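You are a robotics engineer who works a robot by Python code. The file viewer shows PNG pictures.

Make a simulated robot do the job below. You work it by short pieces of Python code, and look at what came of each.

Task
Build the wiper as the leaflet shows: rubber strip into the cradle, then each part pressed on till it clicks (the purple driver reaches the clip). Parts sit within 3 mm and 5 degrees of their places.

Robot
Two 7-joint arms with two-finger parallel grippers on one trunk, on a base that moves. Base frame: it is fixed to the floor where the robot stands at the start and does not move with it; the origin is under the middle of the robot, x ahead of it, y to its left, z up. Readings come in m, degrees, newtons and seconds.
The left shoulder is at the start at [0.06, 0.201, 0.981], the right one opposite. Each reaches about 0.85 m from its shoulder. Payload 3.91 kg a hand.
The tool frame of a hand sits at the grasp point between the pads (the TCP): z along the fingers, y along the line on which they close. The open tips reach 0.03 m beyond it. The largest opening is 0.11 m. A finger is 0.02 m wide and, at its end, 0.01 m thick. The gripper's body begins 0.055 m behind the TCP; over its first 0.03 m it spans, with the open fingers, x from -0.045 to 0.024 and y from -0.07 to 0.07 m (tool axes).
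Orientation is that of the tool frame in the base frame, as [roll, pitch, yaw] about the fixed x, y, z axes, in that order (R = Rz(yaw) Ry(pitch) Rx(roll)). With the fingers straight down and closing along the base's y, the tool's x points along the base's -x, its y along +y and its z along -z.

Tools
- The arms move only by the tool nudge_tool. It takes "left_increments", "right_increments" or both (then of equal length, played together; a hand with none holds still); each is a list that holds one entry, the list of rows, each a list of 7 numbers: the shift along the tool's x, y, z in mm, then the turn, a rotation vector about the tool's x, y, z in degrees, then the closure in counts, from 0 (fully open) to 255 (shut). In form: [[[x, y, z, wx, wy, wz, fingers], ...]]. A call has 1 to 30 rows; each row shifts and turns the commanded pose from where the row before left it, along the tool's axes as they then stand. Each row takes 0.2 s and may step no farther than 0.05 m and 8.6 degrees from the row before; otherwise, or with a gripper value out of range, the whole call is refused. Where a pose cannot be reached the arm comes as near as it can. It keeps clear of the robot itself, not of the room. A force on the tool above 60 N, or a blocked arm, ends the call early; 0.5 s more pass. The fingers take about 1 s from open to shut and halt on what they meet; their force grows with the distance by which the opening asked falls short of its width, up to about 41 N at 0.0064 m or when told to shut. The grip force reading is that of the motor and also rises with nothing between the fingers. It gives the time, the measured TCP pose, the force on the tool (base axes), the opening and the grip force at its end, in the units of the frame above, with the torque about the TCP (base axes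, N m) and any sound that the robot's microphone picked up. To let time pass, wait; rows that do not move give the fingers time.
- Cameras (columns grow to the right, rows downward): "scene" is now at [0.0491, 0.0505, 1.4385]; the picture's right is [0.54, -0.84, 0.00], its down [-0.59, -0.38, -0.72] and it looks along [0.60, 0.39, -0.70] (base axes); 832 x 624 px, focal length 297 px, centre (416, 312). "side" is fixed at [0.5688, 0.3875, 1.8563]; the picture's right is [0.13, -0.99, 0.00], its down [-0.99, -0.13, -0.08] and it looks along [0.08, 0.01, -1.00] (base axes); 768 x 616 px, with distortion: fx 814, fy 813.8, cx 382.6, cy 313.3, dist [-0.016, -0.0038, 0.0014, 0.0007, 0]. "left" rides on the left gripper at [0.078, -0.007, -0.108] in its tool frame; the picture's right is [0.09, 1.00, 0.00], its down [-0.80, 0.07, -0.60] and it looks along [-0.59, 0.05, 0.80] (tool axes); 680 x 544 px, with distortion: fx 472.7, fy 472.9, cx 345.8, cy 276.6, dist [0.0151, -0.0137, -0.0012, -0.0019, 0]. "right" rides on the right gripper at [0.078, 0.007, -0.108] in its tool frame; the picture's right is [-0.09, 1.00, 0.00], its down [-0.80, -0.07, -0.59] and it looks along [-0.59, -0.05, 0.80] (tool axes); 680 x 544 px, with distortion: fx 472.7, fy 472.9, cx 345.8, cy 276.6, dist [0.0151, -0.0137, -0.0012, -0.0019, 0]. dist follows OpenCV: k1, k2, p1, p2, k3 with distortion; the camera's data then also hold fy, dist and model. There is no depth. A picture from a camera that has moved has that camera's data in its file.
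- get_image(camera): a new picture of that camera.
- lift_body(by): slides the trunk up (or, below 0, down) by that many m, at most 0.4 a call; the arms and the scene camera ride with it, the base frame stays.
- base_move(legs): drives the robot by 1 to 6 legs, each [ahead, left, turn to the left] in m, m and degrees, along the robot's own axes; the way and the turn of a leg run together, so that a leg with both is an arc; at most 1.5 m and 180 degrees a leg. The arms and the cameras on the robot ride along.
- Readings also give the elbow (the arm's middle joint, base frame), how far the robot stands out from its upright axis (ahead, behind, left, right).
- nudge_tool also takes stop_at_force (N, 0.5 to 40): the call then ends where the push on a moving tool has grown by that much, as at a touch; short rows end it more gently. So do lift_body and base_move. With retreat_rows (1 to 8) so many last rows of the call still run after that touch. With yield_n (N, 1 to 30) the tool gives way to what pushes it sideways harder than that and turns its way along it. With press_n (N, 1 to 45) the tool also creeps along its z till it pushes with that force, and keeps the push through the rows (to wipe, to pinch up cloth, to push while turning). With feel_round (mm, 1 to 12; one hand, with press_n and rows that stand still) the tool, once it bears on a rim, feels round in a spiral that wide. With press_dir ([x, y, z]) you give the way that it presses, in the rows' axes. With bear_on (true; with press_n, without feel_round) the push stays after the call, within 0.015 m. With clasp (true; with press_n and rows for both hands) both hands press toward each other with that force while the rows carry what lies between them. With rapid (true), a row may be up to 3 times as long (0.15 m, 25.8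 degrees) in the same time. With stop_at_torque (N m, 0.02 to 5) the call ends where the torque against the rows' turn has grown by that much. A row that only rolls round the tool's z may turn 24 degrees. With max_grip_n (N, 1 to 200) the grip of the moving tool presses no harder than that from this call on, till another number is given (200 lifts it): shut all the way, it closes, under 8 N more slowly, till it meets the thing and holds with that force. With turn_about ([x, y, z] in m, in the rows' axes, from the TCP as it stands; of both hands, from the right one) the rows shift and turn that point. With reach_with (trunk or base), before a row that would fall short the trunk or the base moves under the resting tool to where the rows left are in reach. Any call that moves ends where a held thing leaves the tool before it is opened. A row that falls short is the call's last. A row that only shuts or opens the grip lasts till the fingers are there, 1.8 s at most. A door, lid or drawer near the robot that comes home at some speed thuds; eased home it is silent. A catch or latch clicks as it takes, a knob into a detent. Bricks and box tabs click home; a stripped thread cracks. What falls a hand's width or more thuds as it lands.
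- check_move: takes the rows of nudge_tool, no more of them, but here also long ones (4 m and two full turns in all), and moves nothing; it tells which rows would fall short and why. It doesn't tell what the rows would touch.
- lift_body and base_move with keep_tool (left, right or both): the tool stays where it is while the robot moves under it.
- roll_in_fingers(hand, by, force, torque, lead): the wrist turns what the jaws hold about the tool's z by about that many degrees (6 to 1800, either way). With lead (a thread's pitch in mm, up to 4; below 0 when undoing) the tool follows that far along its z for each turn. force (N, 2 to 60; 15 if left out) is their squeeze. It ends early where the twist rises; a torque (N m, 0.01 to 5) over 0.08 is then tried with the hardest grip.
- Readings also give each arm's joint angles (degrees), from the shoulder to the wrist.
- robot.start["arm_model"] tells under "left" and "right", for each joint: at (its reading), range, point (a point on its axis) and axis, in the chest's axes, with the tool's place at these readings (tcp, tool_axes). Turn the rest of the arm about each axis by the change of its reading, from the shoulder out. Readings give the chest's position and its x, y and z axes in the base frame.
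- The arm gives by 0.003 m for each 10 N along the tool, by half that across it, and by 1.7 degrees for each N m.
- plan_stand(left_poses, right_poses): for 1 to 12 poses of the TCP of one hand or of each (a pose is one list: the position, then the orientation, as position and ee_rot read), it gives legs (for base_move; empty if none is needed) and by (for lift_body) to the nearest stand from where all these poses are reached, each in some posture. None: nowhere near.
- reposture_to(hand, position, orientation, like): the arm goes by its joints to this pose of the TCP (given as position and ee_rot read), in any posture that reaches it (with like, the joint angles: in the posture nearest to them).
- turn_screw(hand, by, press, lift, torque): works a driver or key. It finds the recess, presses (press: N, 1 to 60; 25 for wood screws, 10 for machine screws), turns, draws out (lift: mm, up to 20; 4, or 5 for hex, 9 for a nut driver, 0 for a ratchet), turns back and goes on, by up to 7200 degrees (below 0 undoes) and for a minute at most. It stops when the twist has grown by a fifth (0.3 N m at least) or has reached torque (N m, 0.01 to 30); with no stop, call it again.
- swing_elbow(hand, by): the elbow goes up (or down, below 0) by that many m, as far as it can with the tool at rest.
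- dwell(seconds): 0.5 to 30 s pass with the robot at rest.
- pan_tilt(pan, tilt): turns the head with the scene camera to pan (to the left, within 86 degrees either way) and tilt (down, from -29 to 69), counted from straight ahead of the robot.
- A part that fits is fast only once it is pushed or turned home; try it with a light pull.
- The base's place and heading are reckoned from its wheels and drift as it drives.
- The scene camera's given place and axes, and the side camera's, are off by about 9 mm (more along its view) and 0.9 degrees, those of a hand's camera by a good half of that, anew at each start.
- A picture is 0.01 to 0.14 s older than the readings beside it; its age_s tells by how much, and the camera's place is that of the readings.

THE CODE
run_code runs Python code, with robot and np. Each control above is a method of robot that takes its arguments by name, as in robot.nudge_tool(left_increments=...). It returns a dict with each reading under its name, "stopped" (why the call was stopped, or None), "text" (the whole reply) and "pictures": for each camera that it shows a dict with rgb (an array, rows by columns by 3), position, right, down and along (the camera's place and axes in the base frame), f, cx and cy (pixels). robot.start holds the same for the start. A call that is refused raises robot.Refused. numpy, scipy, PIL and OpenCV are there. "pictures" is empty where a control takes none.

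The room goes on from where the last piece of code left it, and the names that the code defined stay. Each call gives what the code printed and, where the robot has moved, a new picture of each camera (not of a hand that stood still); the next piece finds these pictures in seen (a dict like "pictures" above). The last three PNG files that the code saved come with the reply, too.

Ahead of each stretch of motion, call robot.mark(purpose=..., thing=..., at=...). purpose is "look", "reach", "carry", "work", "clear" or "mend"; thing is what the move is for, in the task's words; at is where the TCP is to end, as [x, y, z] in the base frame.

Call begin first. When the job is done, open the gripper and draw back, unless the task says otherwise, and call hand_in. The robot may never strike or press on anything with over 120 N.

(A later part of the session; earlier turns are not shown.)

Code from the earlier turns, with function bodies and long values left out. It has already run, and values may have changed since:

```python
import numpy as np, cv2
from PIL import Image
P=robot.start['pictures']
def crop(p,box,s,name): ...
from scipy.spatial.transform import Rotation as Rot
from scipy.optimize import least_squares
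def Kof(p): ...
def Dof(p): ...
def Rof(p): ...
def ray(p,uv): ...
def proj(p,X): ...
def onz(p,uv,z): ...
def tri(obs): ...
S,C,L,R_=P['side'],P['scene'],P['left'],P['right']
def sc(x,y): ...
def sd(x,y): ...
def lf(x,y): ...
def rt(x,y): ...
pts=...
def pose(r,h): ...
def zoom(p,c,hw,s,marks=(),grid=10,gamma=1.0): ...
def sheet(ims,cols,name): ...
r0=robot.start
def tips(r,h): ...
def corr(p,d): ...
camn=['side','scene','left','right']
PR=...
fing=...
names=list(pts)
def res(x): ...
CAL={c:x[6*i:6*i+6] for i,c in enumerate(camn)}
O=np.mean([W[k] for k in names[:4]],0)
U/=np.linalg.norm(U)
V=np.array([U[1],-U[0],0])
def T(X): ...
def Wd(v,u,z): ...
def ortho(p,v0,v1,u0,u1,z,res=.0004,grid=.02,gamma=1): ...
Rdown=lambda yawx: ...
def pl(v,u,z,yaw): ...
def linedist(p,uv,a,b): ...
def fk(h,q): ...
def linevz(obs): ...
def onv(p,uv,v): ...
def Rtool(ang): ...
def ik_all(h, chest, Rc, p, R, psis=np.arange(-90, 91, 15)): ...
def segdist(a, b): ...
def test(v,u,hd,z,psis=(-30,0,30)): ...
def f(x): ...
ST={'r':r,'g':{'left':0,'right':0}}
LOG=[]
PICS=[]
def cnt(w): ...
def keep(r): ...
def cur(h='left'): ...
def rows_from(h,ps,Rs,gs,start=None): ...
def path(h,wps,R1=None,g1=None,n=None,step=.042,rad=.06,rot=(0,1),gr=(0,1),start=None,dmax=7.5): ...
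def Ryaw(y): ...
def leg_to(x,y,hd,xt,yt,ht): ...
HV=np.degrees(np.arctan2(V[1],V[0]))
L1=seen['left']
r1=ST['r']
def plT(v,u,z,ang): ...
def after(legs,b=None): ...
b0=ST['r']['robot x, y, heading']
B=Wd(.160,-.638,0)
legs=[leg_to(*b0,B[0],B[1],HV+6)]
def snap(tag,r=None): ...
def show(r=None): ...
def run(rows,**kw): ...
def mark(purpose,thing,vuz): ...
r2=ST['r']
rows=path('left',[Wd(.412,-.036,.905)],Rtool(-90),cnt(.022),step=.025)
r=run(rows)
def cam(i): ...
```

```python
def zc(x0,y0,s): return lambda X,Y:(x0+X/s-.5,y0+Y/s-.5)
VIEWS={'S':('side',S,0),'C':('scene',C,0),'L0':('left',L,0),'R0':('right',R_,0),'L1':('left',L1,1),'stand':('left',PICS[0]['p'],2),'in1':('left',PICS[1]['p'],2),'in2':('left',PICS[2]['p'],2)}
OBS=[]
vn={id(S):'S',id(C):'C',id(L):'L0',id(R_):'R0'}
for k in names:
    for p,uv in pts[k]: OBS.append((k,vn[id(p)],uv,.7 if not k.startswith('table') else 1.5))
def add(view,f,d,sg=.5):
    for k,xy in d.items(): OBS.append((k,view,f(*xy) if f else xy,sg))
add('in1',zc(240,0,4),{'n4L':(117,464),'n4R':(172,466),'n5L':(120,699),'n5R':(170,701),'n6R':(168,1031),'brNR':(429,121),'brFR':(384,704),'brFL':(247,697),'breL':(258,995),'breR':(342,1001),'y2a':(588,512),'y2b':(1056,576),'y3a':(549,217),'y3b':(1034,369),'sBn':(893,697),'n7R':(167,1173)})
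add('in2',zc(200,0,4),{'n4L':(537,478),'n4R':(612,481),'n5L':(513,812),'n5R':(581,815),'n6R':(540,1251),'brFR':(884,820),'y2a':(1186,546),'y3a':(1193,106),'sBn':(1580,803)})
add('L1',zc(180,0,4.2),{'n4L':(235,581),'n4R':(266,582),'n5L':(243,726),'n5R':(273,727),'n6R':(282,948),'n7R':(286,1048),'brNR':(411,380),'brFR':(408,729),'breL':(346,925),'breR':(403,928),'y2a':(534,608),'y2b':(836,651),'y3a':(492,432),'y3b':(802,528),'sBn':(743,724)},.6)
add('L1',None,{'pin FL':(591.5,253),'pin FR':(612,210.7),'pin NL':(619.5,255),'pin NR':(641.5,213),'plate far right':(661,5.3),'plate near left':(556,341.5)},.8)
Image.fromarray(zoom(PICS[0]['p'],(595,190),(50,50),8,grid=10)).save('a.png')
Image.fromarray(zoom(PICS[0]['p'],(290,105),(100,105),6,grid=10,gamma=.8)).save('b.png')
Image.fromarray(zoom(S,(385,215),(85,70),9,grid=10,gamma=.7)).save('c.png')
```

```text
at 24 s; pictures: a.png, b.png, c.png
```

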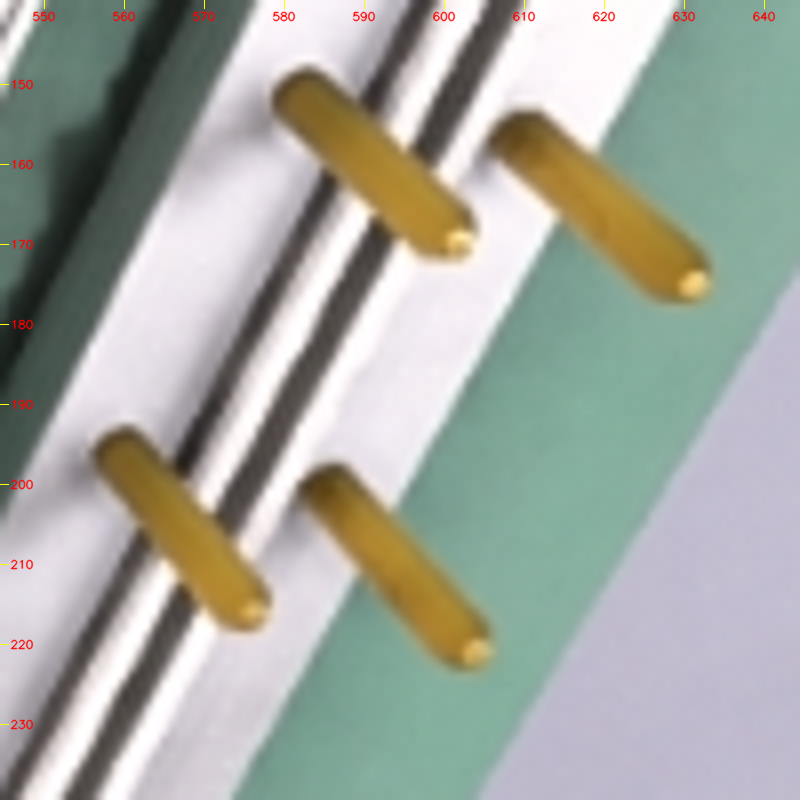

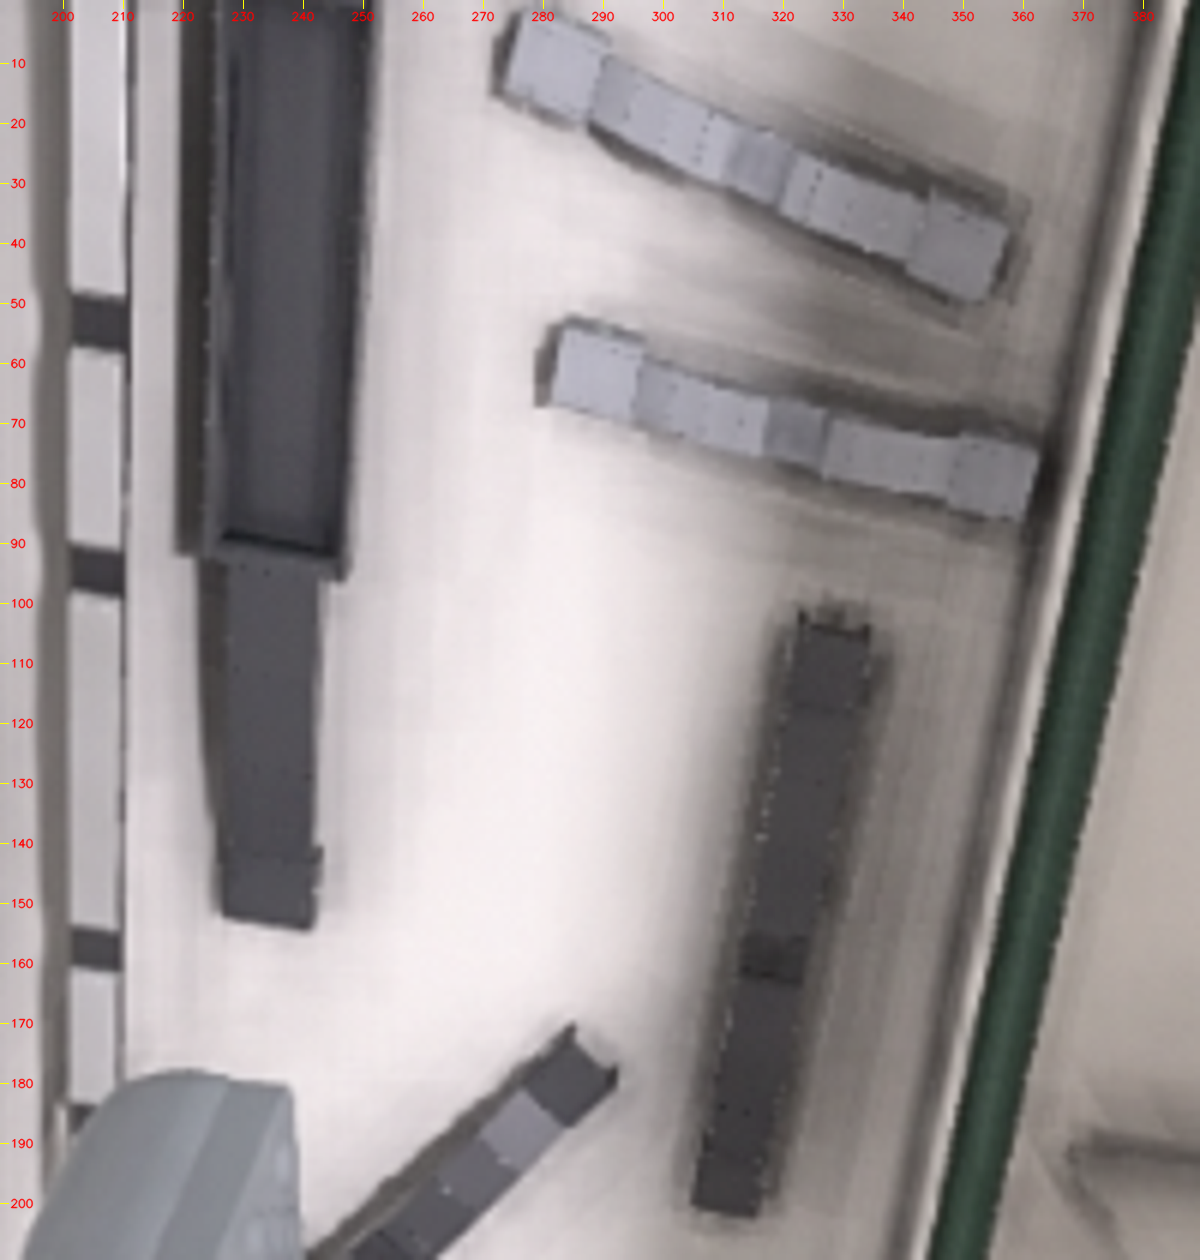

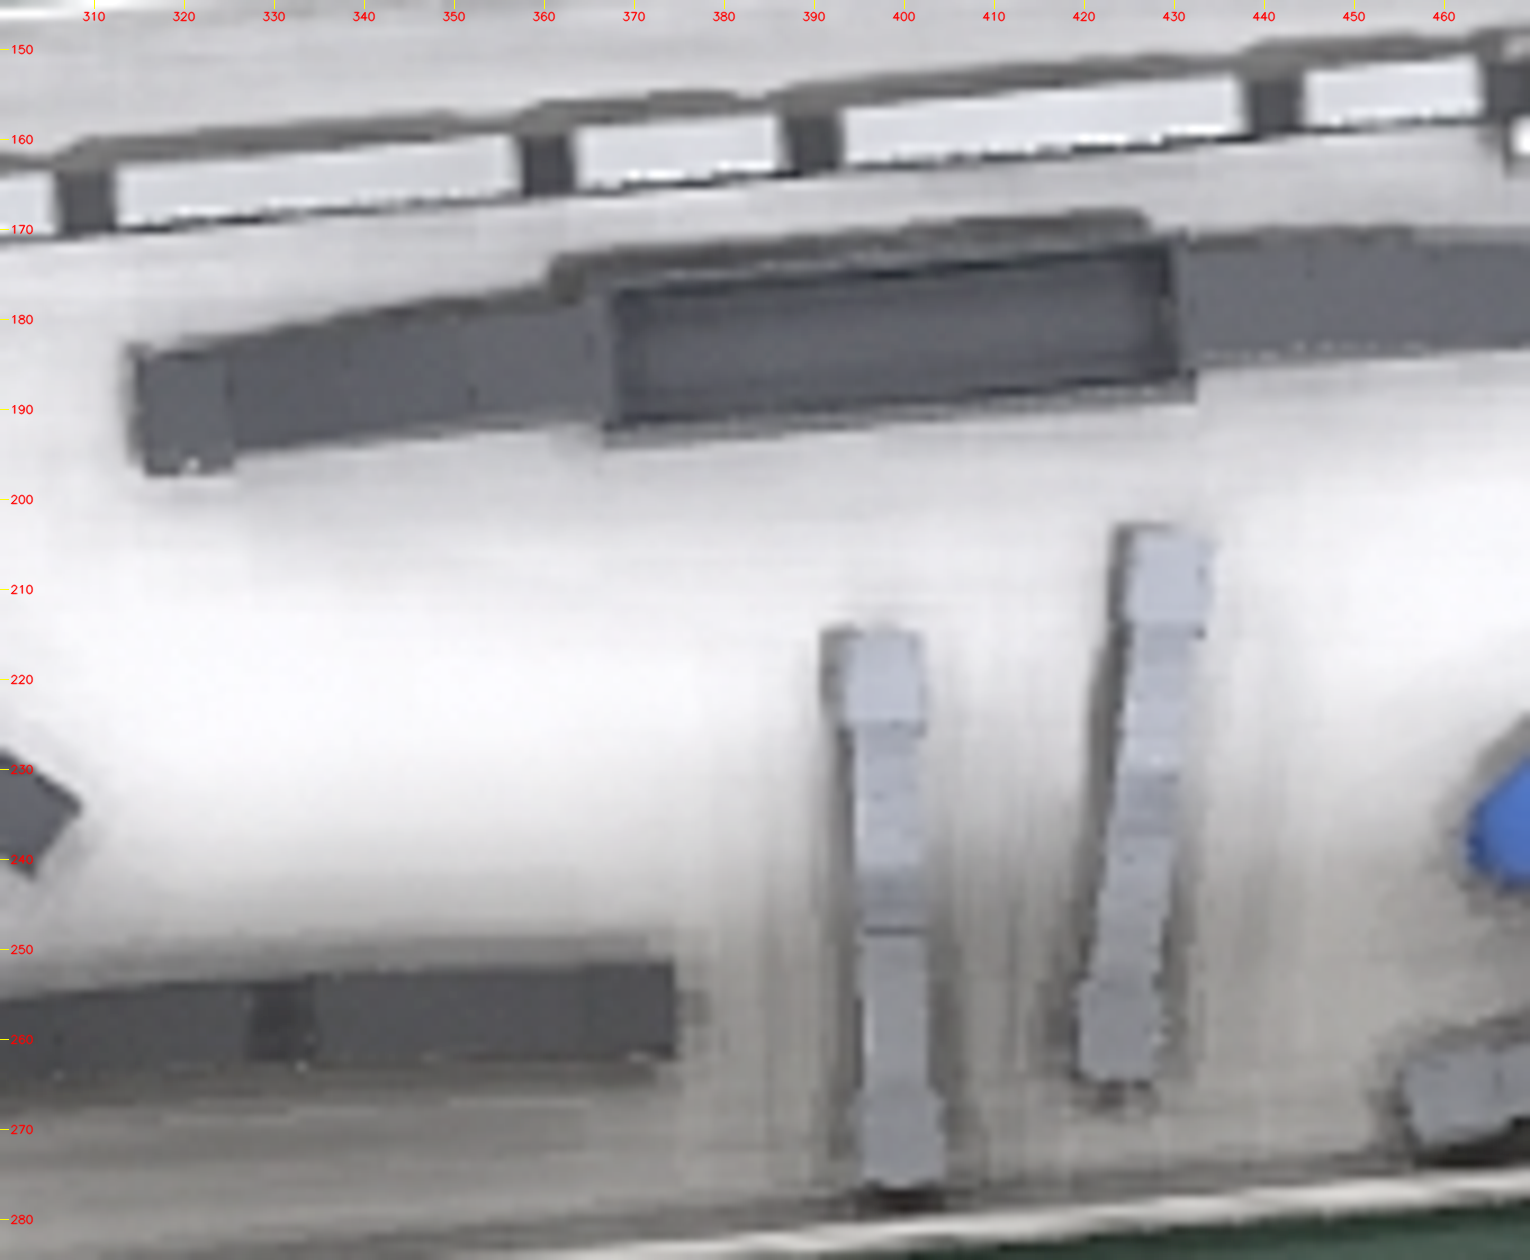

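```python
add('stand',zc(545,140,8),{'pin FR':(459,240),'pin NR':(694,284),'pin FL':(251,611),'pin NL':(476,652)})
add('stand',zc(190,0,6),{'n4L':(70,291),'n4R':(127,298),'n5L':(70,542),'n5R':(125,550),'n6R':(121,930),'brFR':(348,581),'breL':(221,917),'breR':(312,931),'y2a':(550,405),'y2b':(1023,523),'y3a':(502,97),'y3b':(982,304),'sBn':(871,632)})
add('S',zc(300,145,9),{'n4L':(838,111),'n4R':(843,166),'n5L':(573,129),'n5R':(578,187),'n6R':(118,227),'y2a':(843,632),'y2b':(866,1184),'y3a':(1131,531),'y3b':(1080,1075)},.6)
FL=[(1,-1,.1103,(160.3,174)),(-1,-1,.1103,(168,225)),(-1,1,.1103,(481.5,247)),(1,1,.1103,(496.5,201)),(1,-1,.0221,(296,184.8)),(1,1,.0221,(367.2,190.3)),(1,-1,.035,(276.7,183)),(1,1,.035,(386.5,192)),(1,-1,.0601,(238,180.5)),(1,1,.0601,(423.3,195.3))]
def camtool(p,ps):
    pt,Rt=ps;return Rt.T@(np.array(p['position'])-pt),Rt.T@Rof(p)
ct=[camtool(q['p'],q['pose']) for q in PICS]+[camtool(L,pose(r0,'left'))]
for a,b in ct: print(a*1000,Rot.from_matrix(b).as_euler('xyz',degrees=True))
CT=(np.mean([a for a,b in ct],0),Rot.from_matrix([b for a,b in ct]).mean().as_matrix())
def toolcam():
    q=dict(L);q['position']=CT[0];q['right'],q['down'],q['along']=CT[1].T;return q
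def shift(p,o):   # believed frame of an earlier stand -> present frame; o=(dv,du,dyaw)
    Rz=Rot.from_rotvec([0,0,o[2]]).as_matrix();q=dict(p);q['position']=Rz@(np.array(p['position'])-O)+O+o[0]*V+o[1]*U
    for k in('right','down','along'): q[k]=Rz@np.array(p[k])
    return q
XW={};OFF=np.zeros((2,3));JIT={}
LEVEL=[names[:4],names[4:8],names[8:10],names[10:12],names[12:14],['n4L','n4R','n5L','n5R','n6R','n7R'],['y2a','y2b','y3a','y3b']]
def BA(verbose=True):
    global OFF
    from scipy.sparse import lil_matrix
    ks=sorted({o[0] for o in OBS});vs=[v for v in VIEWS if VIEWS[v][0]=='left']
    for k in ks:
        if k not in XW: XW[k]=tri([(corr(VIEWS[v][1],CAL[VIEWS[v][0]]),uv) for kk,v,uv,s in OBS if kk==k])[0]
    byv={v:[(ks.index(k),uv,s) for k,vv,uv,s in OBS if vv==v] for v in VIEWS}
    n0=32+6*len(vs)
    def cams(x):
        cal={c:x[6*i:6*i+6] for i,c in enumerate(camn)};off=x[26:32].reshape(2,3);out={}
        for v,(c,p,st) in VIEWS.items():
            q=corr(p,cal[c])
            if v in vs: q=corr(q,x[32+6*vs.index(v):38+6*vs.index(v)])
            out[v]=shift(q,off[st]) if st<2 else q
        return cal,off,out
    def res(x,det=False):
        cal,off,cs=cams(x);hw,tz=x[24:26];X=x[n0:].reshape(-1,3);r=[]
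        for c in camn: r+=list(cal[c]/PR[c])
        r+=[(hw-.0095)/.001,(tz-.03)/.0005]+list((off/[.01,.01,.01]).ravel())
        r+=list((x[32:n0].reshape(-1,6)/[.0003,.0003,.0003,.001,.001,.001]).ravel())
        for c,h,sx,sy,uv,sg in fing:
            if c=='left': continue
            p,R=pose(r0,h); r+=list((proj(corr(P[c],cal[c]),p+R@[sx*hw,sy*r0[h+'_width']/2,tz])[0]-uv)/sg)
        tc=corr(toolcam(),cal['left'])
        e=(proj(tc,[[sx*hw,sy*w/2,tz] for sx,sy,w,uv in FL])-np.array([f[3] for f in FL]))
        if det: print('fingers',e.round(1).tolist())
        r+=list((e/.7).ravel())
        for v,ob in byv.items():
            if not ob: continue
            e=proj(cs[v],X[[o[0] for o in ob]])-np.array([o[1] for o in ob])
            if det: print(v,'rms %.2f'%np.sqrt((e**2).mean()),[(ks[o[0]],ee.round(1).tolist()) for o,ee in zip(ob,e) if np.abs(ee).max()>1.3])
            r+=list((e/np.array([o[2] for o in ob])[:,None]).ravel())
        for g in LEVEL:
            z=X[[ks.index(k) for k in g],2];r+=list((z-z.mean())/.0003)
        return np.array(r)
    x0=np.r_[np.concatenate([CAL[c] for c in camn]),.0093,.03,OFF.ravel(),np.concatenate([JIT.get(v,np.zeros(6)) for v in vs]),np.concatenate([XW[k] for k in ks])]
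    s=least_squares(res,x0,x_scale=.01,loss='soft_l1',f_scale=2,max_nfev=15);x=s.x
    cal,OFF,cs=cams(x);CAL.update(cal)
    for i,v in enumerate(vs): JIT[v]=x[32+6*i:38+6*i]
    XW.update(dict(zip(ks,x[n0:].reshape(-1,3))))
    sdv=np.sqrt(np.diag(np.linalg.inv(s.jac.T@s.jac)))
    if verbose:
        res(x,True);print('cost',s.cost,'hw,tz',x[24:26],'off',OFF)
        for i,c in enumerate(camn): print(c,CAL[c][:3]*1000,np.degrees(CAL[c][3:]),'sd',sdv[6*i:6*i+3]*1000)
        for i,k in enumerate(ks): print(k,(T(XW[k])*1000).round(1),(sdv[n0+3*i:n0+3*i+3]*1000).round(1))
    return cs
CS=BA()
```

```text
[  77.098    -6.8842 -108.4347] [-36.357    0.0033  84.9866]
[  78.349    -6.4673 -108.6601] [-36.6432  -0.1207  85.0155]
[  79.3203   -6.1206 -107.797 ] [-36.4459   0.0409  84.9993]
[  78.1875   -7.2874 -107.3511] [-36.523   -0.0103  84.9867]
code21:59: RuntimeWarning: invalid value encountered in sqrt
  sdv=np.sqrt(np.diag(np.linalg.inv(s.jac.T@s.jac)))
fingers [[-0.2, -0.4], [0.1, -0.4], [-0.2, 0.9], [-0.5, -0.1], [2.3, 0.3], [-1.7, 0.2], [1.8, 0.4], [-1.7, 0.1], [1.5, -0.3], [-1.0, -0.2]]
S rms 0.62 [('table NL', [1.6, -1.9])]
C rms 0.41 []
L0 rms 0.16 []
R0 rms 0.64 []
L1 rms 0.57 [('brNR', [1.3, 0.1]), ('plate far right', [0.8, -2.3])]
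stand rms 0.34 []
in1 rms 0.27 []
in2 rms 0.52 [('n6R', [0.4, 1.5])]
cost 95.19874683262577 hw,tz [0.0094 0.0286] off [[-0.0001  0.0011  0.0015]
 [-0.0001  0.0004  0.0019]]
side [-0.7129 -1.3226 13.3484] [ 0.4901  0.4752 -0.3457] sd [3.0633 3.4893 2.2168]
scene [-2.0708  0.4128 -2.6416] [ 0.1055 -0.9489  0.4168] sd [3.2105 3.0015 1.8581]
left [ 4.055   2.9042 -4.5082] [-0.1955  0.4166  0.0691] sd [0.4372 0.6941 0.8994]
right [6.579  1.6053 9.6942] [0.1714 0.3158 0.3966] sd [0.7421 0.8513 0.9058]
brFL [432.6 362.4  13.9] [nan nan nan]
brFR [370.4 -18.1 828.6] [0.6 0.8 1.9]
brNR [ 371.1 -100.9  815.5] [0.6 1.  5.3]
breL [389.3  47.2 818.4] [0.7 1.8 3.1]
breR [373.5  46.8 818.7] [0.7 1.7 2.9]
leaf BL [ 48.5 152.  806.8] [1.4 1.3 2.2]
leaf BR [  49.5 -266.3  806.9] [1.4 1.2 2.2]
leaf TL [ 199.6  152.  1065.3] [1.7 1.3 2.2]
leaf TR [ 200.2 -265.8 1065.3] [1.8 1.3 2.2]
n4L [412.6 -54.9 834.1] [0.5 0.7 1.8]
n4R [404.9 -55.2 834. ] [0.5 0.6 1.8]
n5L [412.5 -18.  834.1] [0.5 0.8 1.8]
n5R [404.7 -18.2 833.9] [0.5 0.8 1.8]
n6R [404.4  45.9 833.8] [0.6 1.1 1.8]
n7R [404.1  78.6 834.1] [0.7 1.4 1.8]
pin FL [ 15.9  28.2 866.5] [1.3 1.  1.5]
pin FR [ 15.9 -25.3 866.6] [1.2 1.  1.5]
pin NL [-16.2  28.1 866.6] [1.3 1.1 1.5]
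pin NR [-16.1 -25.5 866.6] [1.3 1.  1.5]
plate far left [ 26.5 212.  818.2] [1.5 1.4 1.8]
plate far right [  28.2 -209.2  818.1] [1.3 1.1 1.8]
plate near left [-28.3 211.7 818.2] [1.6 1.5 1.8]
plate near right [ -27.1 -209.8  818.2] [1.4 1.2 1.8]
sBn [284.8 -21.9 817.6] [0.8 0.7 1.7]
table NL [-78.1 356.  800.1] [2.8 3.1 4.4]
table NR [ -80.1 -354.9  800.1] [2.  1.8 4.4]
y2a [341.3 -49.  819.4] [0.6 0.6 1.6]
y2b [263.8 -45.6 819.4] [0.7 0.7 1.6]
y3a [352.7 -90.7 819.5] [0.5 0.5 1.6]
y3b [276.6 -76.6 819.4] [0.7 0.6 1.6]
at 24 s; pictures: none, as the robot has not moved
```

```python
for i in range(3):
    g=robot.get_image(camera='left');p=g['pictures']['left'];print(g.get('left_position'),g.get('left_ee_rot'),p['position'],p['along'],p['right'],p['age_s'])
print(ST['r']['left_position'],ST['r']['left_ee_rot'],PICS[-1]['p']['position'],PICS[-1]['p']['along'],seen['left']['position'])
print(g['text'])
for rr in [r0]+LOG:
    p,R,ps,ax=fk('left',rr['left_joint angles']);Rc=np.array(rr['chest axes']).T
    print(rr['time_s'],(Rc@p+rr['chest position']-rr['left_position'])*1000,Rot.from_matrix(Rc@R@pose(rr,'left')[1].T).as_rotvec(degrees=True))
```

```text
None None [0.8813 0.3532 1.0148] [-0.1826  0.561  -0.8074] [-0.9522 -0.3057  0.0029] 0.043
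None None [0.8813 0.3532 1.0148] [-0.1826  0.561  -0.8074] [-0.9522 -0.3057  0.0029] 0.043
None None [0.8813 0.3532 1.0148] [-0.1826  0.561  -0.8074] [-0.9522 -0.3057  0.0029] 0.043
[0.8577, 0.4286, 0.9066] [179.9, -0.3, -77.2] [0.8813 0.3532 1.0148] [-0.1826  0.561  -0.8074] [0.8813 0.3532 1.0148]
taken
0.0 [-1.7661 -2.0641  1.23  ] [ 0.1076 -0.0752 -0.057 ]
4.4 [-1.5423 -1.0682  2.2452] [ 0.0767 -0.1958 -0.0502]
8.9 [-1.8567 -1.5791  1.8906] [-0.0242 -0.0703 -0.0649]
11.6 [-2.0913 -1.6065  2.1339] [ 0.0266 -0.0312 -0.0478]
17.4 [-2.5878 -0.7882 -0.1828] [ 0.0985  0.0509 -0.1189]
18.8 [-2.7347 -0.3282  1.7587] [ 0.1069 -0.0427 -0.0315]
21.8 [-1.8994 -0.2269  1.2141] [ 0.2471 -0.0754 -0.1396]
23.7 [-2.7601 -1.8727  0.3625] [0.0041 0.0204 0.0849]
at 24 s; pictures: none, as the robot has not moved
```

```python
def fkpose(rr):
    p,R,ps,ax=fk('left',rr['left_joint angles']);Rc=np.array(rr['chest axes']).T;return Rc@p+rr['chest position'],Rc@R
CTn=(np.array([.078,-.007,-.108]),Rot.from_euler('xyz',[-36.5,0,85],degrees=True).as_matrix())
def campose(p):
    R=Rof(p)@CTn[1].T;return np.array(p['position'])-R@CTn[0],R
byt={l['time_s']:l for l in LOG}
for rr,p in[(r0,L),(r1,L1),(r2,PICS[0]['p']),(byt[21.8],PICS[1]['p']),(byt[23.7],PICS[2]['p'])]:
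    a=pose(rr,'left');b=fkpose(rr);c=campose(p);Rc=np.array(rr['chest axes'])
    print('read-cam',Rc@(a[0]-c[0])*1000,Rot.from_matrix(a[1]@c[1].T).as_rotvec(degrees=True).round(2),'fk-cam',Rc@(b[0]-c[0])*1000,Rot.from_matrix(b[1]@c[1].T).as_rotvec(degrees=True).round(2),'cam',T(c[0])*1000,np.degrees([c[1][:,2]@V,c[1][:,2]@U,c[1][:,0]@V]))
print(JIT)
```

```text
read-cam [0.1443 0.2853 0.6172] [ 0.01  0.02 -0.01] fk-cam [-1.6237 -1.7802  1.8422] [ 0.12 -0.05 -0.07] cam [ -37.7985   75.1937 1051.2833] [ -0.0986  -0.0884 -55.8323]
read-cam [ 0.0764 -1.6719  0.8763] [ 0.05 -0.16  0.1 ] fk-cam [-2.623  -1.8482  0.6922] [ 0.15 -0.11 -0.02] cam [ 317.6024 -162.282  1191.4237] [-0.0679  0.0845  0.1087]
read-cam [ 0.1158 -0.6309 -0.241 ] [ 0.13  0.05 -0.01] fk-cam [-2.5798 -0.0612  1.5167] [ 0.24  0.01 -0.04] cam [ 293.0898  -90.7919 1191.3408] [ 0.0134 -0.0416  5.7128]
read-cam [ 0.3108  0.0304 -0.8568] [-0.17  0.07  0.02] fk-cam [-1.5614  0.4267  0.356 ] [ 0.07 -0.01 -0.12] cam [ 375.1778  -70.5146 1001.0571] [-0.0931  0.2528  0.1933]
read-cam [1.0923 1.3234 0.2689] [ 0.06 -0.02 -0.  ] fk-cam [-2.1241  0.4387  0.6284] [ 0.07 -0.    0.08] cam [412.6339 -37.0545 906.3325] [-0.1372 -0.357  -0.1902]
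{'L0': array([ 0.    ,  0.0001,  0.    , -0.0003,  0.0001, -0.0001]), 'L1': array([ 0.    , -0.    ,  0.    ,  0.0002,  0.0002, -0.0003]), 'stand': array([-0.0002, -0.    ,  0.0001,  0.    , -0.0015,  0.0002]), 'in1': array([-0.    , -0.0003, -0.0002,  0.0009,  0.0002,  0.0006]), 'in2': array([ 0.0006,  0.0001, -0.0007, -0.0001,  0.0018, -0.0012])}
at 24 s; pictures: none, as the robot has not moved
```

```python
CTn=(np.array([.078,-.0068,-.108]),CTn[1]);CT=CTn
OBS[:]=[o for o in OBS if o[0]!='brFL'];XW.pop('brFL',None)
EX={'hw':.0093,'tz':.03,'gap':.0006}
def BA(verbose=True,showk=None):
    global OFF
    ks=sorted({o[0] for o in OBS});vs=[v for v in VIEWS if VIEWS[v][0]=='left']
    for k in ks:
        if k not in XW: XW[k]=tri([(corr(VIEWS[v][1],CAL[VIEWS[v][0]]),uv) for kk,v,uv,s in OBS if kk==k])[0]
    byv={v:[(ks.index(k),uv,s) for k,vv,uv,s in OBS if vv==v] for v in VIEWS}
    n0=33+6*len(vs)
    def cams(x):
        cal={c:x[6*i:6*i+6] for i,c in enumerate(camn)};off=x[27:33].reshape(2,3);out={}
        for v,(c,p,st) in VIEWS.items():
            q=corr(p,cal[c])
            if v in vs: q=corr(q,x[33+6*vs.index(v):39+6*vs.index(v)])
            out[v]=shift(q,off[st]) if st<2 else q
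        return cal,off,out
    def res(x,det=False):
        cal,off,cs=cams(x);hw,tz,gap=x[24:27];X=x[n0:].reshape(-1,3);r=[]
        for c in camn: r+=list(cal[c]/PR[c])
        r+=[(hw-.0095)/.001,(tz-.03)/.0005,gap/.001]+list((off/[.01,.01,.01]).ravel())
        r+=list((x[33:n0].reshape(-1,6)/[.0002,.0002,.0002,.0005,.0005,.0005]).ravel())
        for c,h,sx,sy,uv,sg in fing:
            if c=='left': continue
            p,R=pose(r0,h) if h=='right' else campose(L); r+=list((proj(corr(P[c],cal[c]),p+R@[sx*hw,sy*(r0[h+'_width']/2+gap),tz])[0]-uv)/sg)
        tc=corr(toolcam(),cal['left'])
        e=(proj(tc,[[sx*hw,sy*(w/2+gap),tz] for sx,sy,w,uv in FL])-np.array([f[3] for f in FL]))
        if det: print('fingers',e.round(1).tolist())
        r+=list((e/.7).ravel())
        for v,ob in byv.items():
            if not ob: continue
            e=proj(cs[v],X[[o[0] for o in ob]])-np.array([o[1] for o in ob])
            if det: print(v,'rms %.2f'%np.sqrt((e**2).mean()),[(ks[o[0]],ee.round(1).tolist()) for o,ee in zip(ob,e) if np.abs(ee).max()>1.3])
            r+=list((e/np.array([o[2] for o in ob])[:,None]).ravel())
        for g in LEVEL:
            z=X[[ks.index(k) for k in g],2];r+=list((z-z.mean())/.0003)
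        return np.array(r)
    x0=np.r_[np.concatenate([CAL[c] for c in camn]),EX['hw'],EX['tz'],EX['gap'],OFF.ravel(),np.concatenate([JIT.get(v,np.zeros(6)) for v in vs]),np.concatenate([XW[k] for k in ks])]
    s=least_squares(res,x0,x_scale=.01,loss='soft_l1',f_scale=2,max_nfev=15);x=s.x
    cal,OFF,cs=cams(x);CAL.update(cal);EX.update(zip(('hw','tz','gap'),x[24:27]))
    for i,v in enumerate(vs): JIT[v]=x[33+6*i:39+6*i]
    XW.update(dict(zip(ks,x[n0:].reshape(-1,3))))
    sdv=np.sqrt(np.abs(np.diag(np.linalg.inv(s.jac.T@s.jac))))
    if verbose:
        res(x,True);print('cost',s.cost,EX,'off',OFF)
        for i,c in enumerate(camn): print(c,CAL[c][:3]*1000,np.degrees(CAL[c][3:]),'sd',sdv[6*i:6*i+3]*1000)
        for i,k in enumerate(ks):
            if showk is None or any(k.startswith(a) for a in showk): print(k,(T(XW[k])*1000).round(1),(sdv[n0+3*i:n0+3*i+3]*1000).round(1))
    return cs
CS=BA()
sheet([ortho(CS['in2'],.36,.46,-.11,.06,.834,res=.0002,grid=.01),ortho(CS['in1'],.36,.46,-.11,.06,.834,res=.0002,grid=.01)],1,'a.png')
Image.fromarray(ortho(CS['S'],.37,.45,-.25,.2,.834,res=.00025,grid=.01)).save('b.png')
```

```text
fingers [[-0.5, -0.0], [-0.1, -0.4], [0.2, 0.4], [-0.2, -0.4], [0.3, 0.2], [0.1, 0.3], [-0.0, 0.4], [-0.1, 0.1], [0.2, -0.2], [0.1, -0.3]]
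S rms 0.42 []
C rms 0.51 [('table NL', [-2.1, 0.7])]
L0 rms 0.14 []
R0 rms 0.41 []
L1 rms 0.33 []
stand rms 0.36 []
in1 rms 0.24 []
in2 rms 0.31 []
cost 50.42143001303238 {'hw': np.float64(0.009500774598003877), 'tz': np.float64(0.029981214511468658), 'gap': np.float64(0.0007653934003384662)} off [[-0.0023  0.0027  0.0057]
 [-0.001  -0.0005  0.0021]]
side [ 1.4161 -0.9607 11.5436] [ 0.528   0.3788 -0.2622] sd [2.9224 3.4552 1.959 ]
scene [-1.6919  2.3474 -2.4598] [ 0.2048 -0.9693  0.3832] sd [3.0418 2.9177 1.7211]
left [ 4.3472  1.562  -5.6379] [-0.434   0.3501  0.15  ] sd [0.2917 0.3979 0.7116]
right [6.8677 0.812  8.8002] [0.0668 0.244  0.3831] sd [0.6976 0.6605 0.6333]
brFR [370.4 -16.5 825. ] [0.5 0.8 1.6]
brNR [ 370.9 -101.8  818.9] [0.5 0.9 4.3]
breL [389.4  49.1 815.7] [0.5 1.7 2.8]
breR [373.4  48.6 816.2] [0.6 1.6 2.7]
leaf BL [ 45.6 153.8 807.2] [1.2 1.2 1.9]
leaf BR [  48.1 -264.6  807.3] [1.3 1.1 1.9]
leaf TL [ 196.9  154.1 1065.4] [1.5 1.2 2. ]
leaf TR [ 198.8 -264.3 1065.4] [1.7 1.2 2. ]
n4L [413.4 -52.9 827.2] [0.3 0.5 1.3]
n4R [405.5 -53.3 827.1] [0.3 0.5 1.3]
n5L [413.4 -14.9 827.2] [0.3 0.7 1.3]
n5R [405.4 -15.2 827.1] [0.4 0.7 1.3]
n6R [405.2  50.6 827.1] [0.4 0.9 1.3]
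n7R [405.   84.6 827.1] [0.6 1.1 1.3]
pin FL [ 13.6  29.6 865.6] [1.1 0.9 1.2]
pin FR [ 13.7 -24.1 865.7] [1.1 0.9 1.2]
pin NL [-18.7  29.6 865.7] [1.2 1.  1.2]
pin NR [-18.5 -24.3 865.7] [1.1 0.9 1.2]
plate far left [ 23.6 214.  817.9] [1.3 1.3 1.5]
plate far right [  26.5 -208.   817.9] [1.1 1.  1.5]
plate near left [-31.3 213.7 817.9] [1.4 1.3 1.5]
plate near right [ -28.7 -208.4  817.9] [1.3 1.1 1.5]
sBn [283.8 -20.5 814.6] [0.6 0.6 1.2]
table NL [-82.9 359.4 800. ] [2.5 2.8 4.2]
table NR [ -81.2 -353.5  800. ] [1.8 1.7 4.2]
y2a [340.6 -47.6 815. ] [0.5 0.5 1.1]
y2b [262.1 -43.9 814.9] [0.6 0.6 1.1]
y3a [352.1 -90.2 815. ] [0.4 0.4 1.1]
y3b [275.1 -75.4 815. ] [0.6 0.5 1.2]
at 24 s; pictures: a.png, b.png
```

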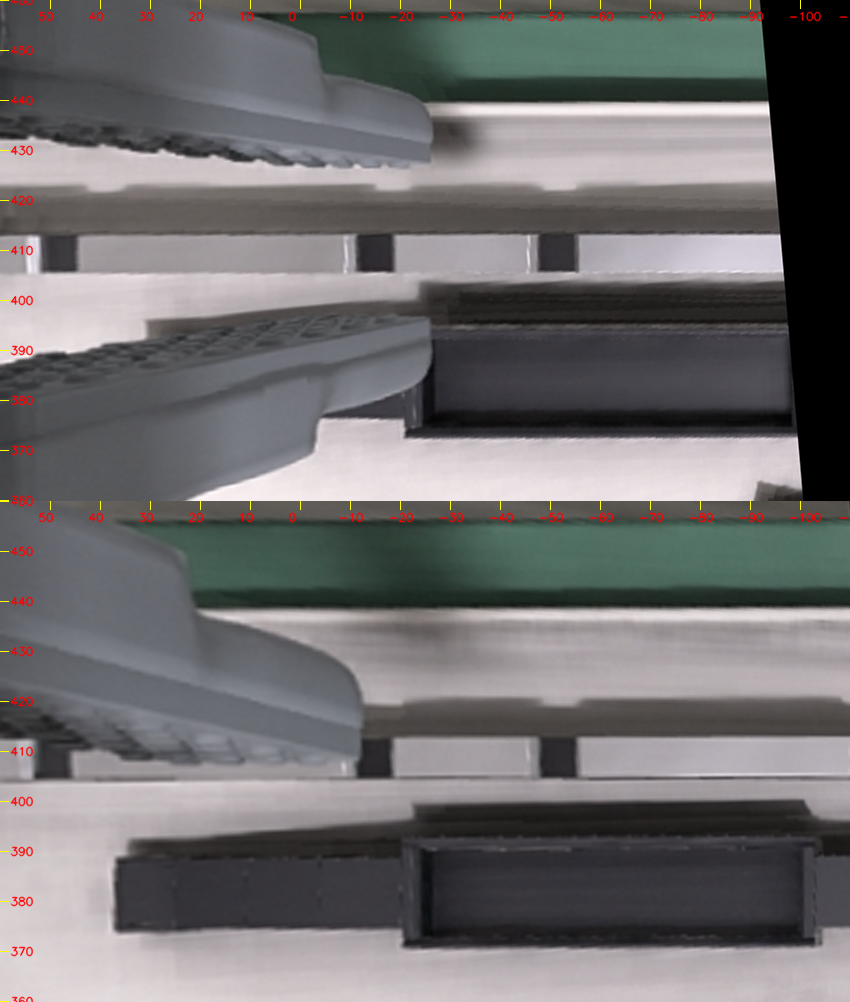

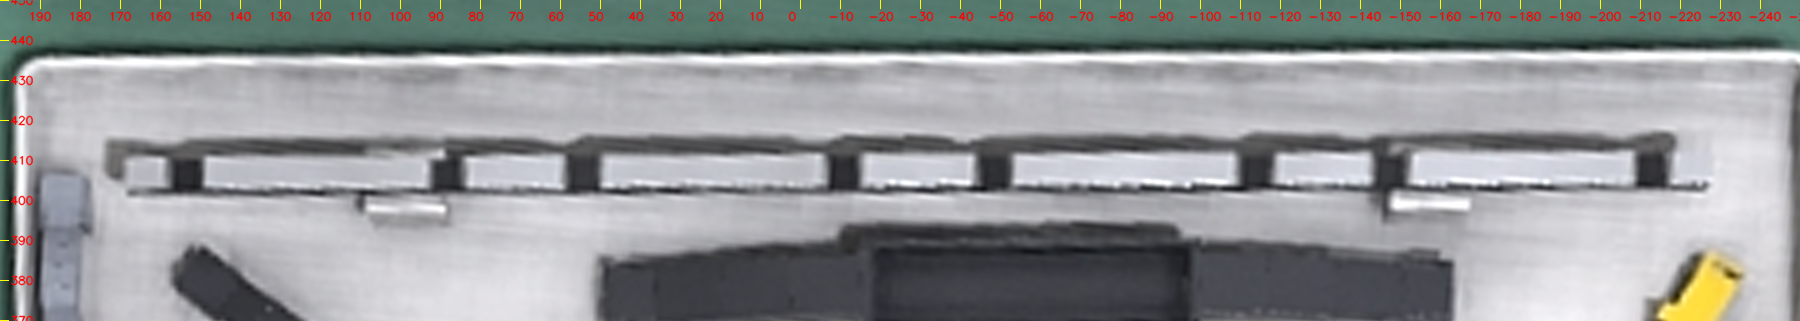

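```python
sheet([zoom(L,(505,100),(45,55),8,grid=10,gamma=1.3),zoom(R_,(530,118),(45,55),8,grid=10,gamma=2.5)],2,'a.png')
sheet([zoom(L1,(555,310),(40,45),9,grid=10,gamma=1.5),zoom(L1,(640,60),(40,45),9,grid=10,gamma=1.5)],2,'b.png')
Image.fromarray(ortho(CS['S'],.37,.45,-.25,.2,.827,res=.00025,grid=.01)).save('c.png')
```

```text
at 24 s; pictures: a.png, b.png, c.png
```

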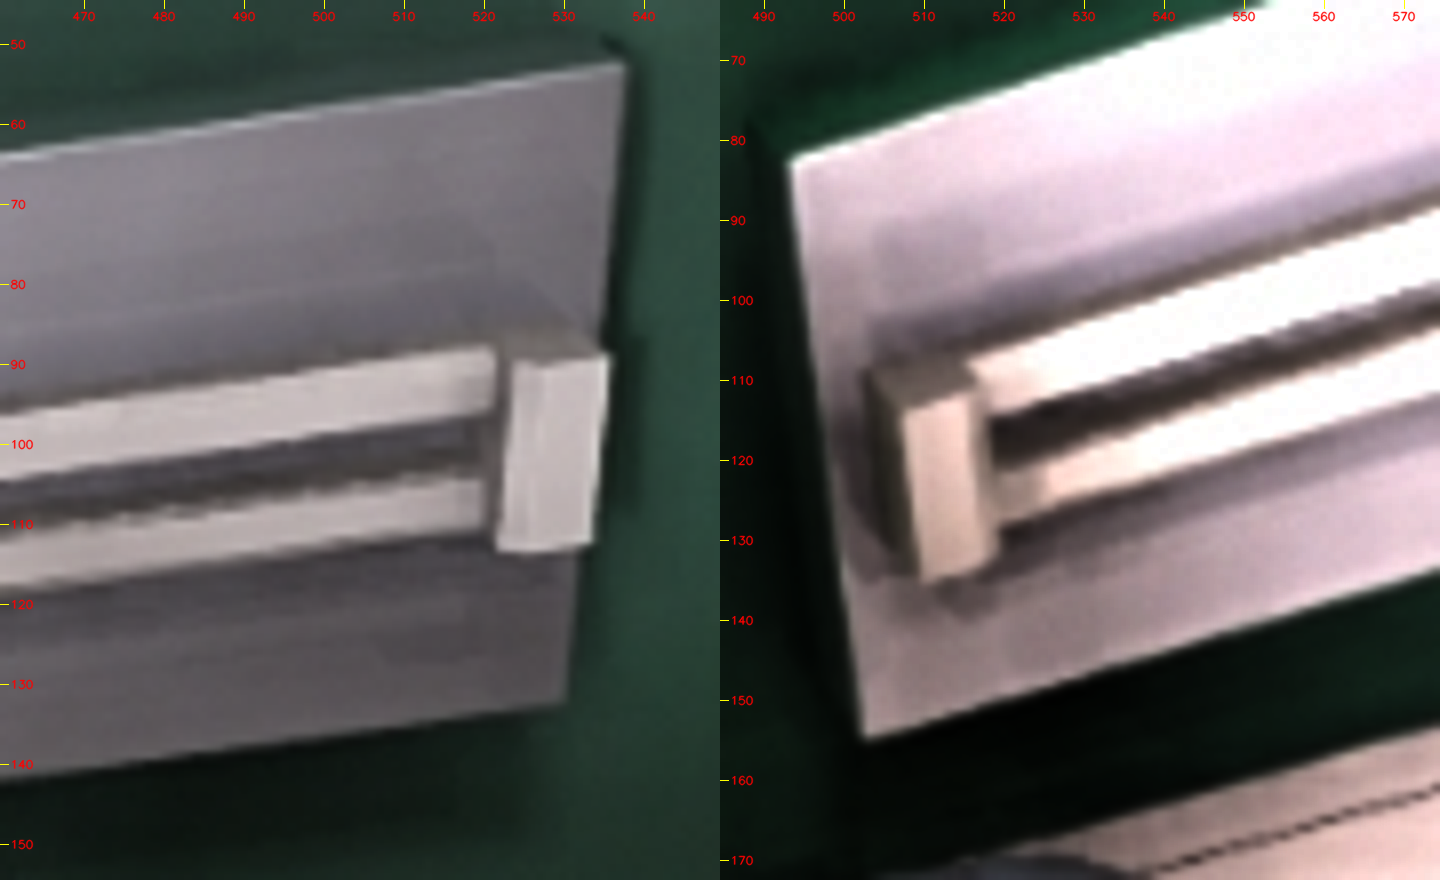

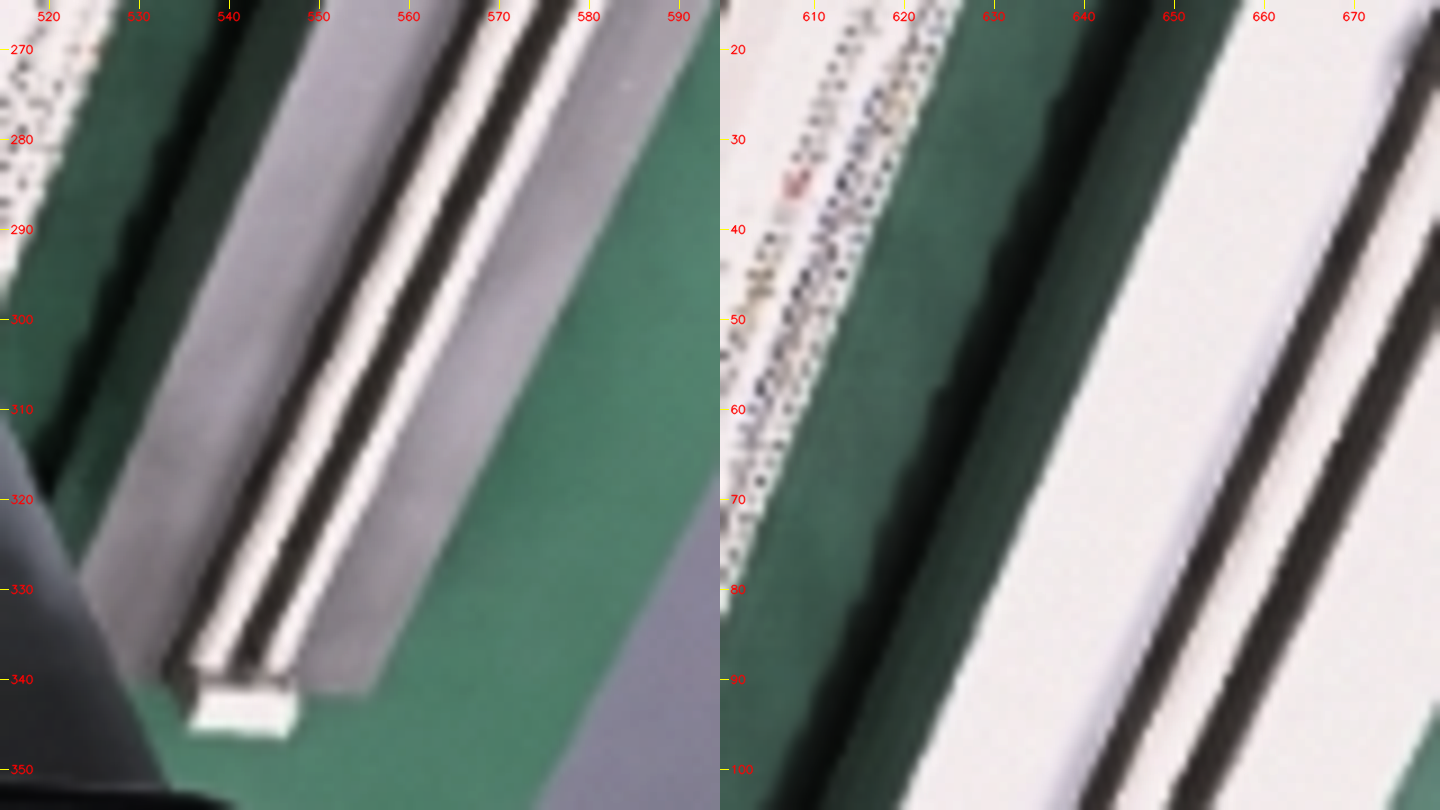

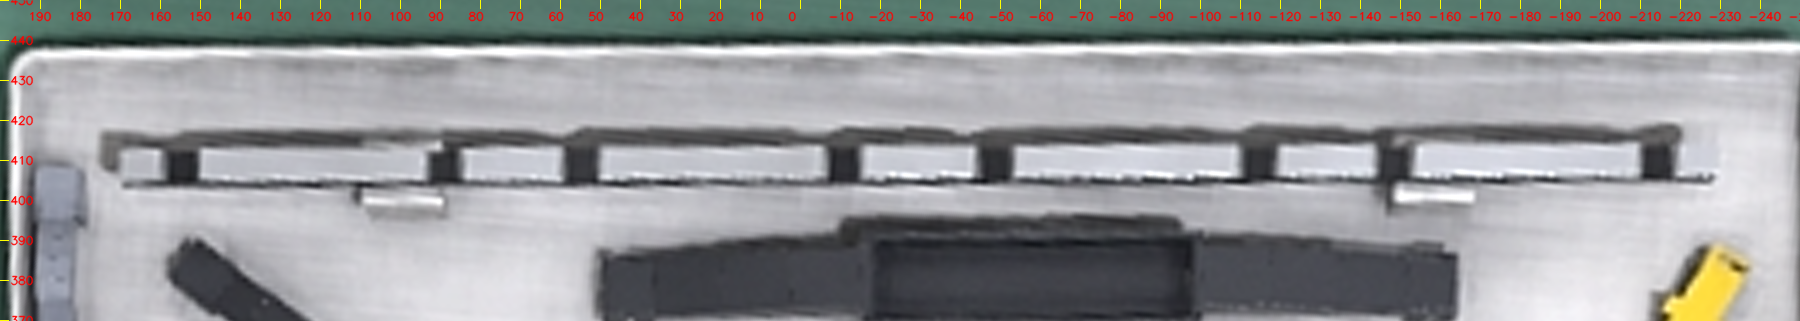

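```python
fa=zc(460,45,8);fb=zc(515,265,9)
for k,a,b in[('stop far-outer',(592,545),(188,733)),('stop near-outer',(609,355),(290,738)),('stop far-inner',(498,551),(195,688)),('rail far end',(480,530),(188,667)),('rail near end',(495,346),(290,672))]:
    X,e=tri([(CS['L0'],fa(*a)),(CS['L1'],fb(*b))]);print(k,T(X)*1000,e)
fr=zc(485-90,63,8)
print([ (T(onz(CS['R0'],fr(*a),z))*1000).round(1) for z in(.830,.835) for a in[(903,407),(921,585),(970,390),(985,565)]])
print([ (T(onz(CS['L0'],fa(*a),.825))*1000).round(1) for a in[(400,358),(400,422),(400,488),(400,540)]])
```

```text
stop far-outer [  4.5354 210.9057 831.5912] [[0.6, 0.3], [0.2, -0.3]]
stop near-outer [-11.7208 210.4826 831.8405] [[0.5, 0.3], [0.1, -0.2]]
stop far-inner [  4.9608 203.6849 828.9083] [[0.6, 0.3], [0.2, -0.3]]
rail far end [  4.5787 203.4831 824.3484] [[0.6, 0.4], [0.2, -0.3]]
rail near end [-11.5591 203.0461 824.7719] [[0.4, 0.2], [0.1, -0.2]]
[array([  -9.1, -203.9,  830. ]), array([   7.4, -204.1,  830. ]), array([  -8.8, -198.2,  830. ]), array([   7.3, -198.5,  830. ]), array([ -11.2, -205.1,  835. ]), array([   5.1, -205.3,  835. ]), array([ -10.8, -199.4,  835. ]), array([   5. , -199.7,  835. ])]
[array([-11.9, 194.6, 825. ]), array([ -6.4, 195. , 825. ]), array([ -0.7, 195.4, 825. ]), array([  4. , 195.8, 825. ])]
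at 24 s; pictures: none, as the robot has not moved
```

```python
def lpic():
    r=ST['r']
    if 'left' not in r.get('pictures',{}):
        r.setdefault('pictures',{})['left']=robot.get_image(camera='left')['pictures']['left']
    return r['pictures']['left']
def cur(h='left'): return campose(lpic()) if h=='left' else pose(ST['r'],h)
def show(r=None):
    r=r or ST['r'];p,R=cur();x=R[:,0];z=R[:,2];F=np.array(r['left_ft_force']);M=np.array(r['left_wrist_torque'])
    print('t',r['time_s'],'vuz',(T(p)*1000).round(2),'ang %.2f'%np.degrees(np.arctan2(x@U,x@V)),'lean %.2f %.2f'%(np.degrees(z@V),np.degrees(z@U)),'F',np.round([F@V,F@U,F[2]],1),'M',np.round([M@V,M@U,M[2]],2),'w',r['left_width'],'gf',r['left_finger_force'],'elb',T(r['left_elbow']).round(3),'q',[round(a) for a in r['left_joint angles']],'cz',r['chest position'][2],'stopped',r['stopped'])
    std=('time_s','left_','right_','trunk','robot x','stands','chest','head','left joints','right joints')
    for l in r['text'].split('\n'):
        if not l.startswith(std): print('   >>',l)
def snap(tag):
    p=lpic();PICS.append({'tag':tag,'p':p,'pose':cur(),'w':ST['r']['left_width']});PD[tag]=PICS[-1];return corr(p,CAL['left'])
PD={q['tag']:q for q in PICS}
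def cam(tag): return corr(PD[tag]['p'],CAL['left'])
def mm(v,u,z): return Wd(v/1000,u/1000,z/1000)
mark('reach','rubber strip',(.409,.020,.8495))
rows=path('left',[mm(409.15,20,880),mm(409.15,20,863)],Rtool(-89.75),cnt(.0135),step=.016,rad=.015)
r=run(rows);c=snap('st_hover')
Image.fromarray(zoom(c,(340,170),(110,170),4,grid=20,gamma=.8)).save('a.png')
Image.fromarray(ortho(c,.38,.44,-.05,.12,.827,res=.000125,grid=.005)).save('b.png')
```

```text
t 25.5 vuz [408.64  22.39 863.78] ang -89.61 lean 0.05 0.21 F [-0.9 -0.3 -0.3] M [ 0.03 -0.01 -0.04] w 0.0143 gf 0.1 elb [ 0.321 -0.172  1.297] q [49, 42, -16, 80, 1, 42, 25] cz 1.1186 stopped None
at 26 s; pictures: scene, left, side, a.png, b.png
```

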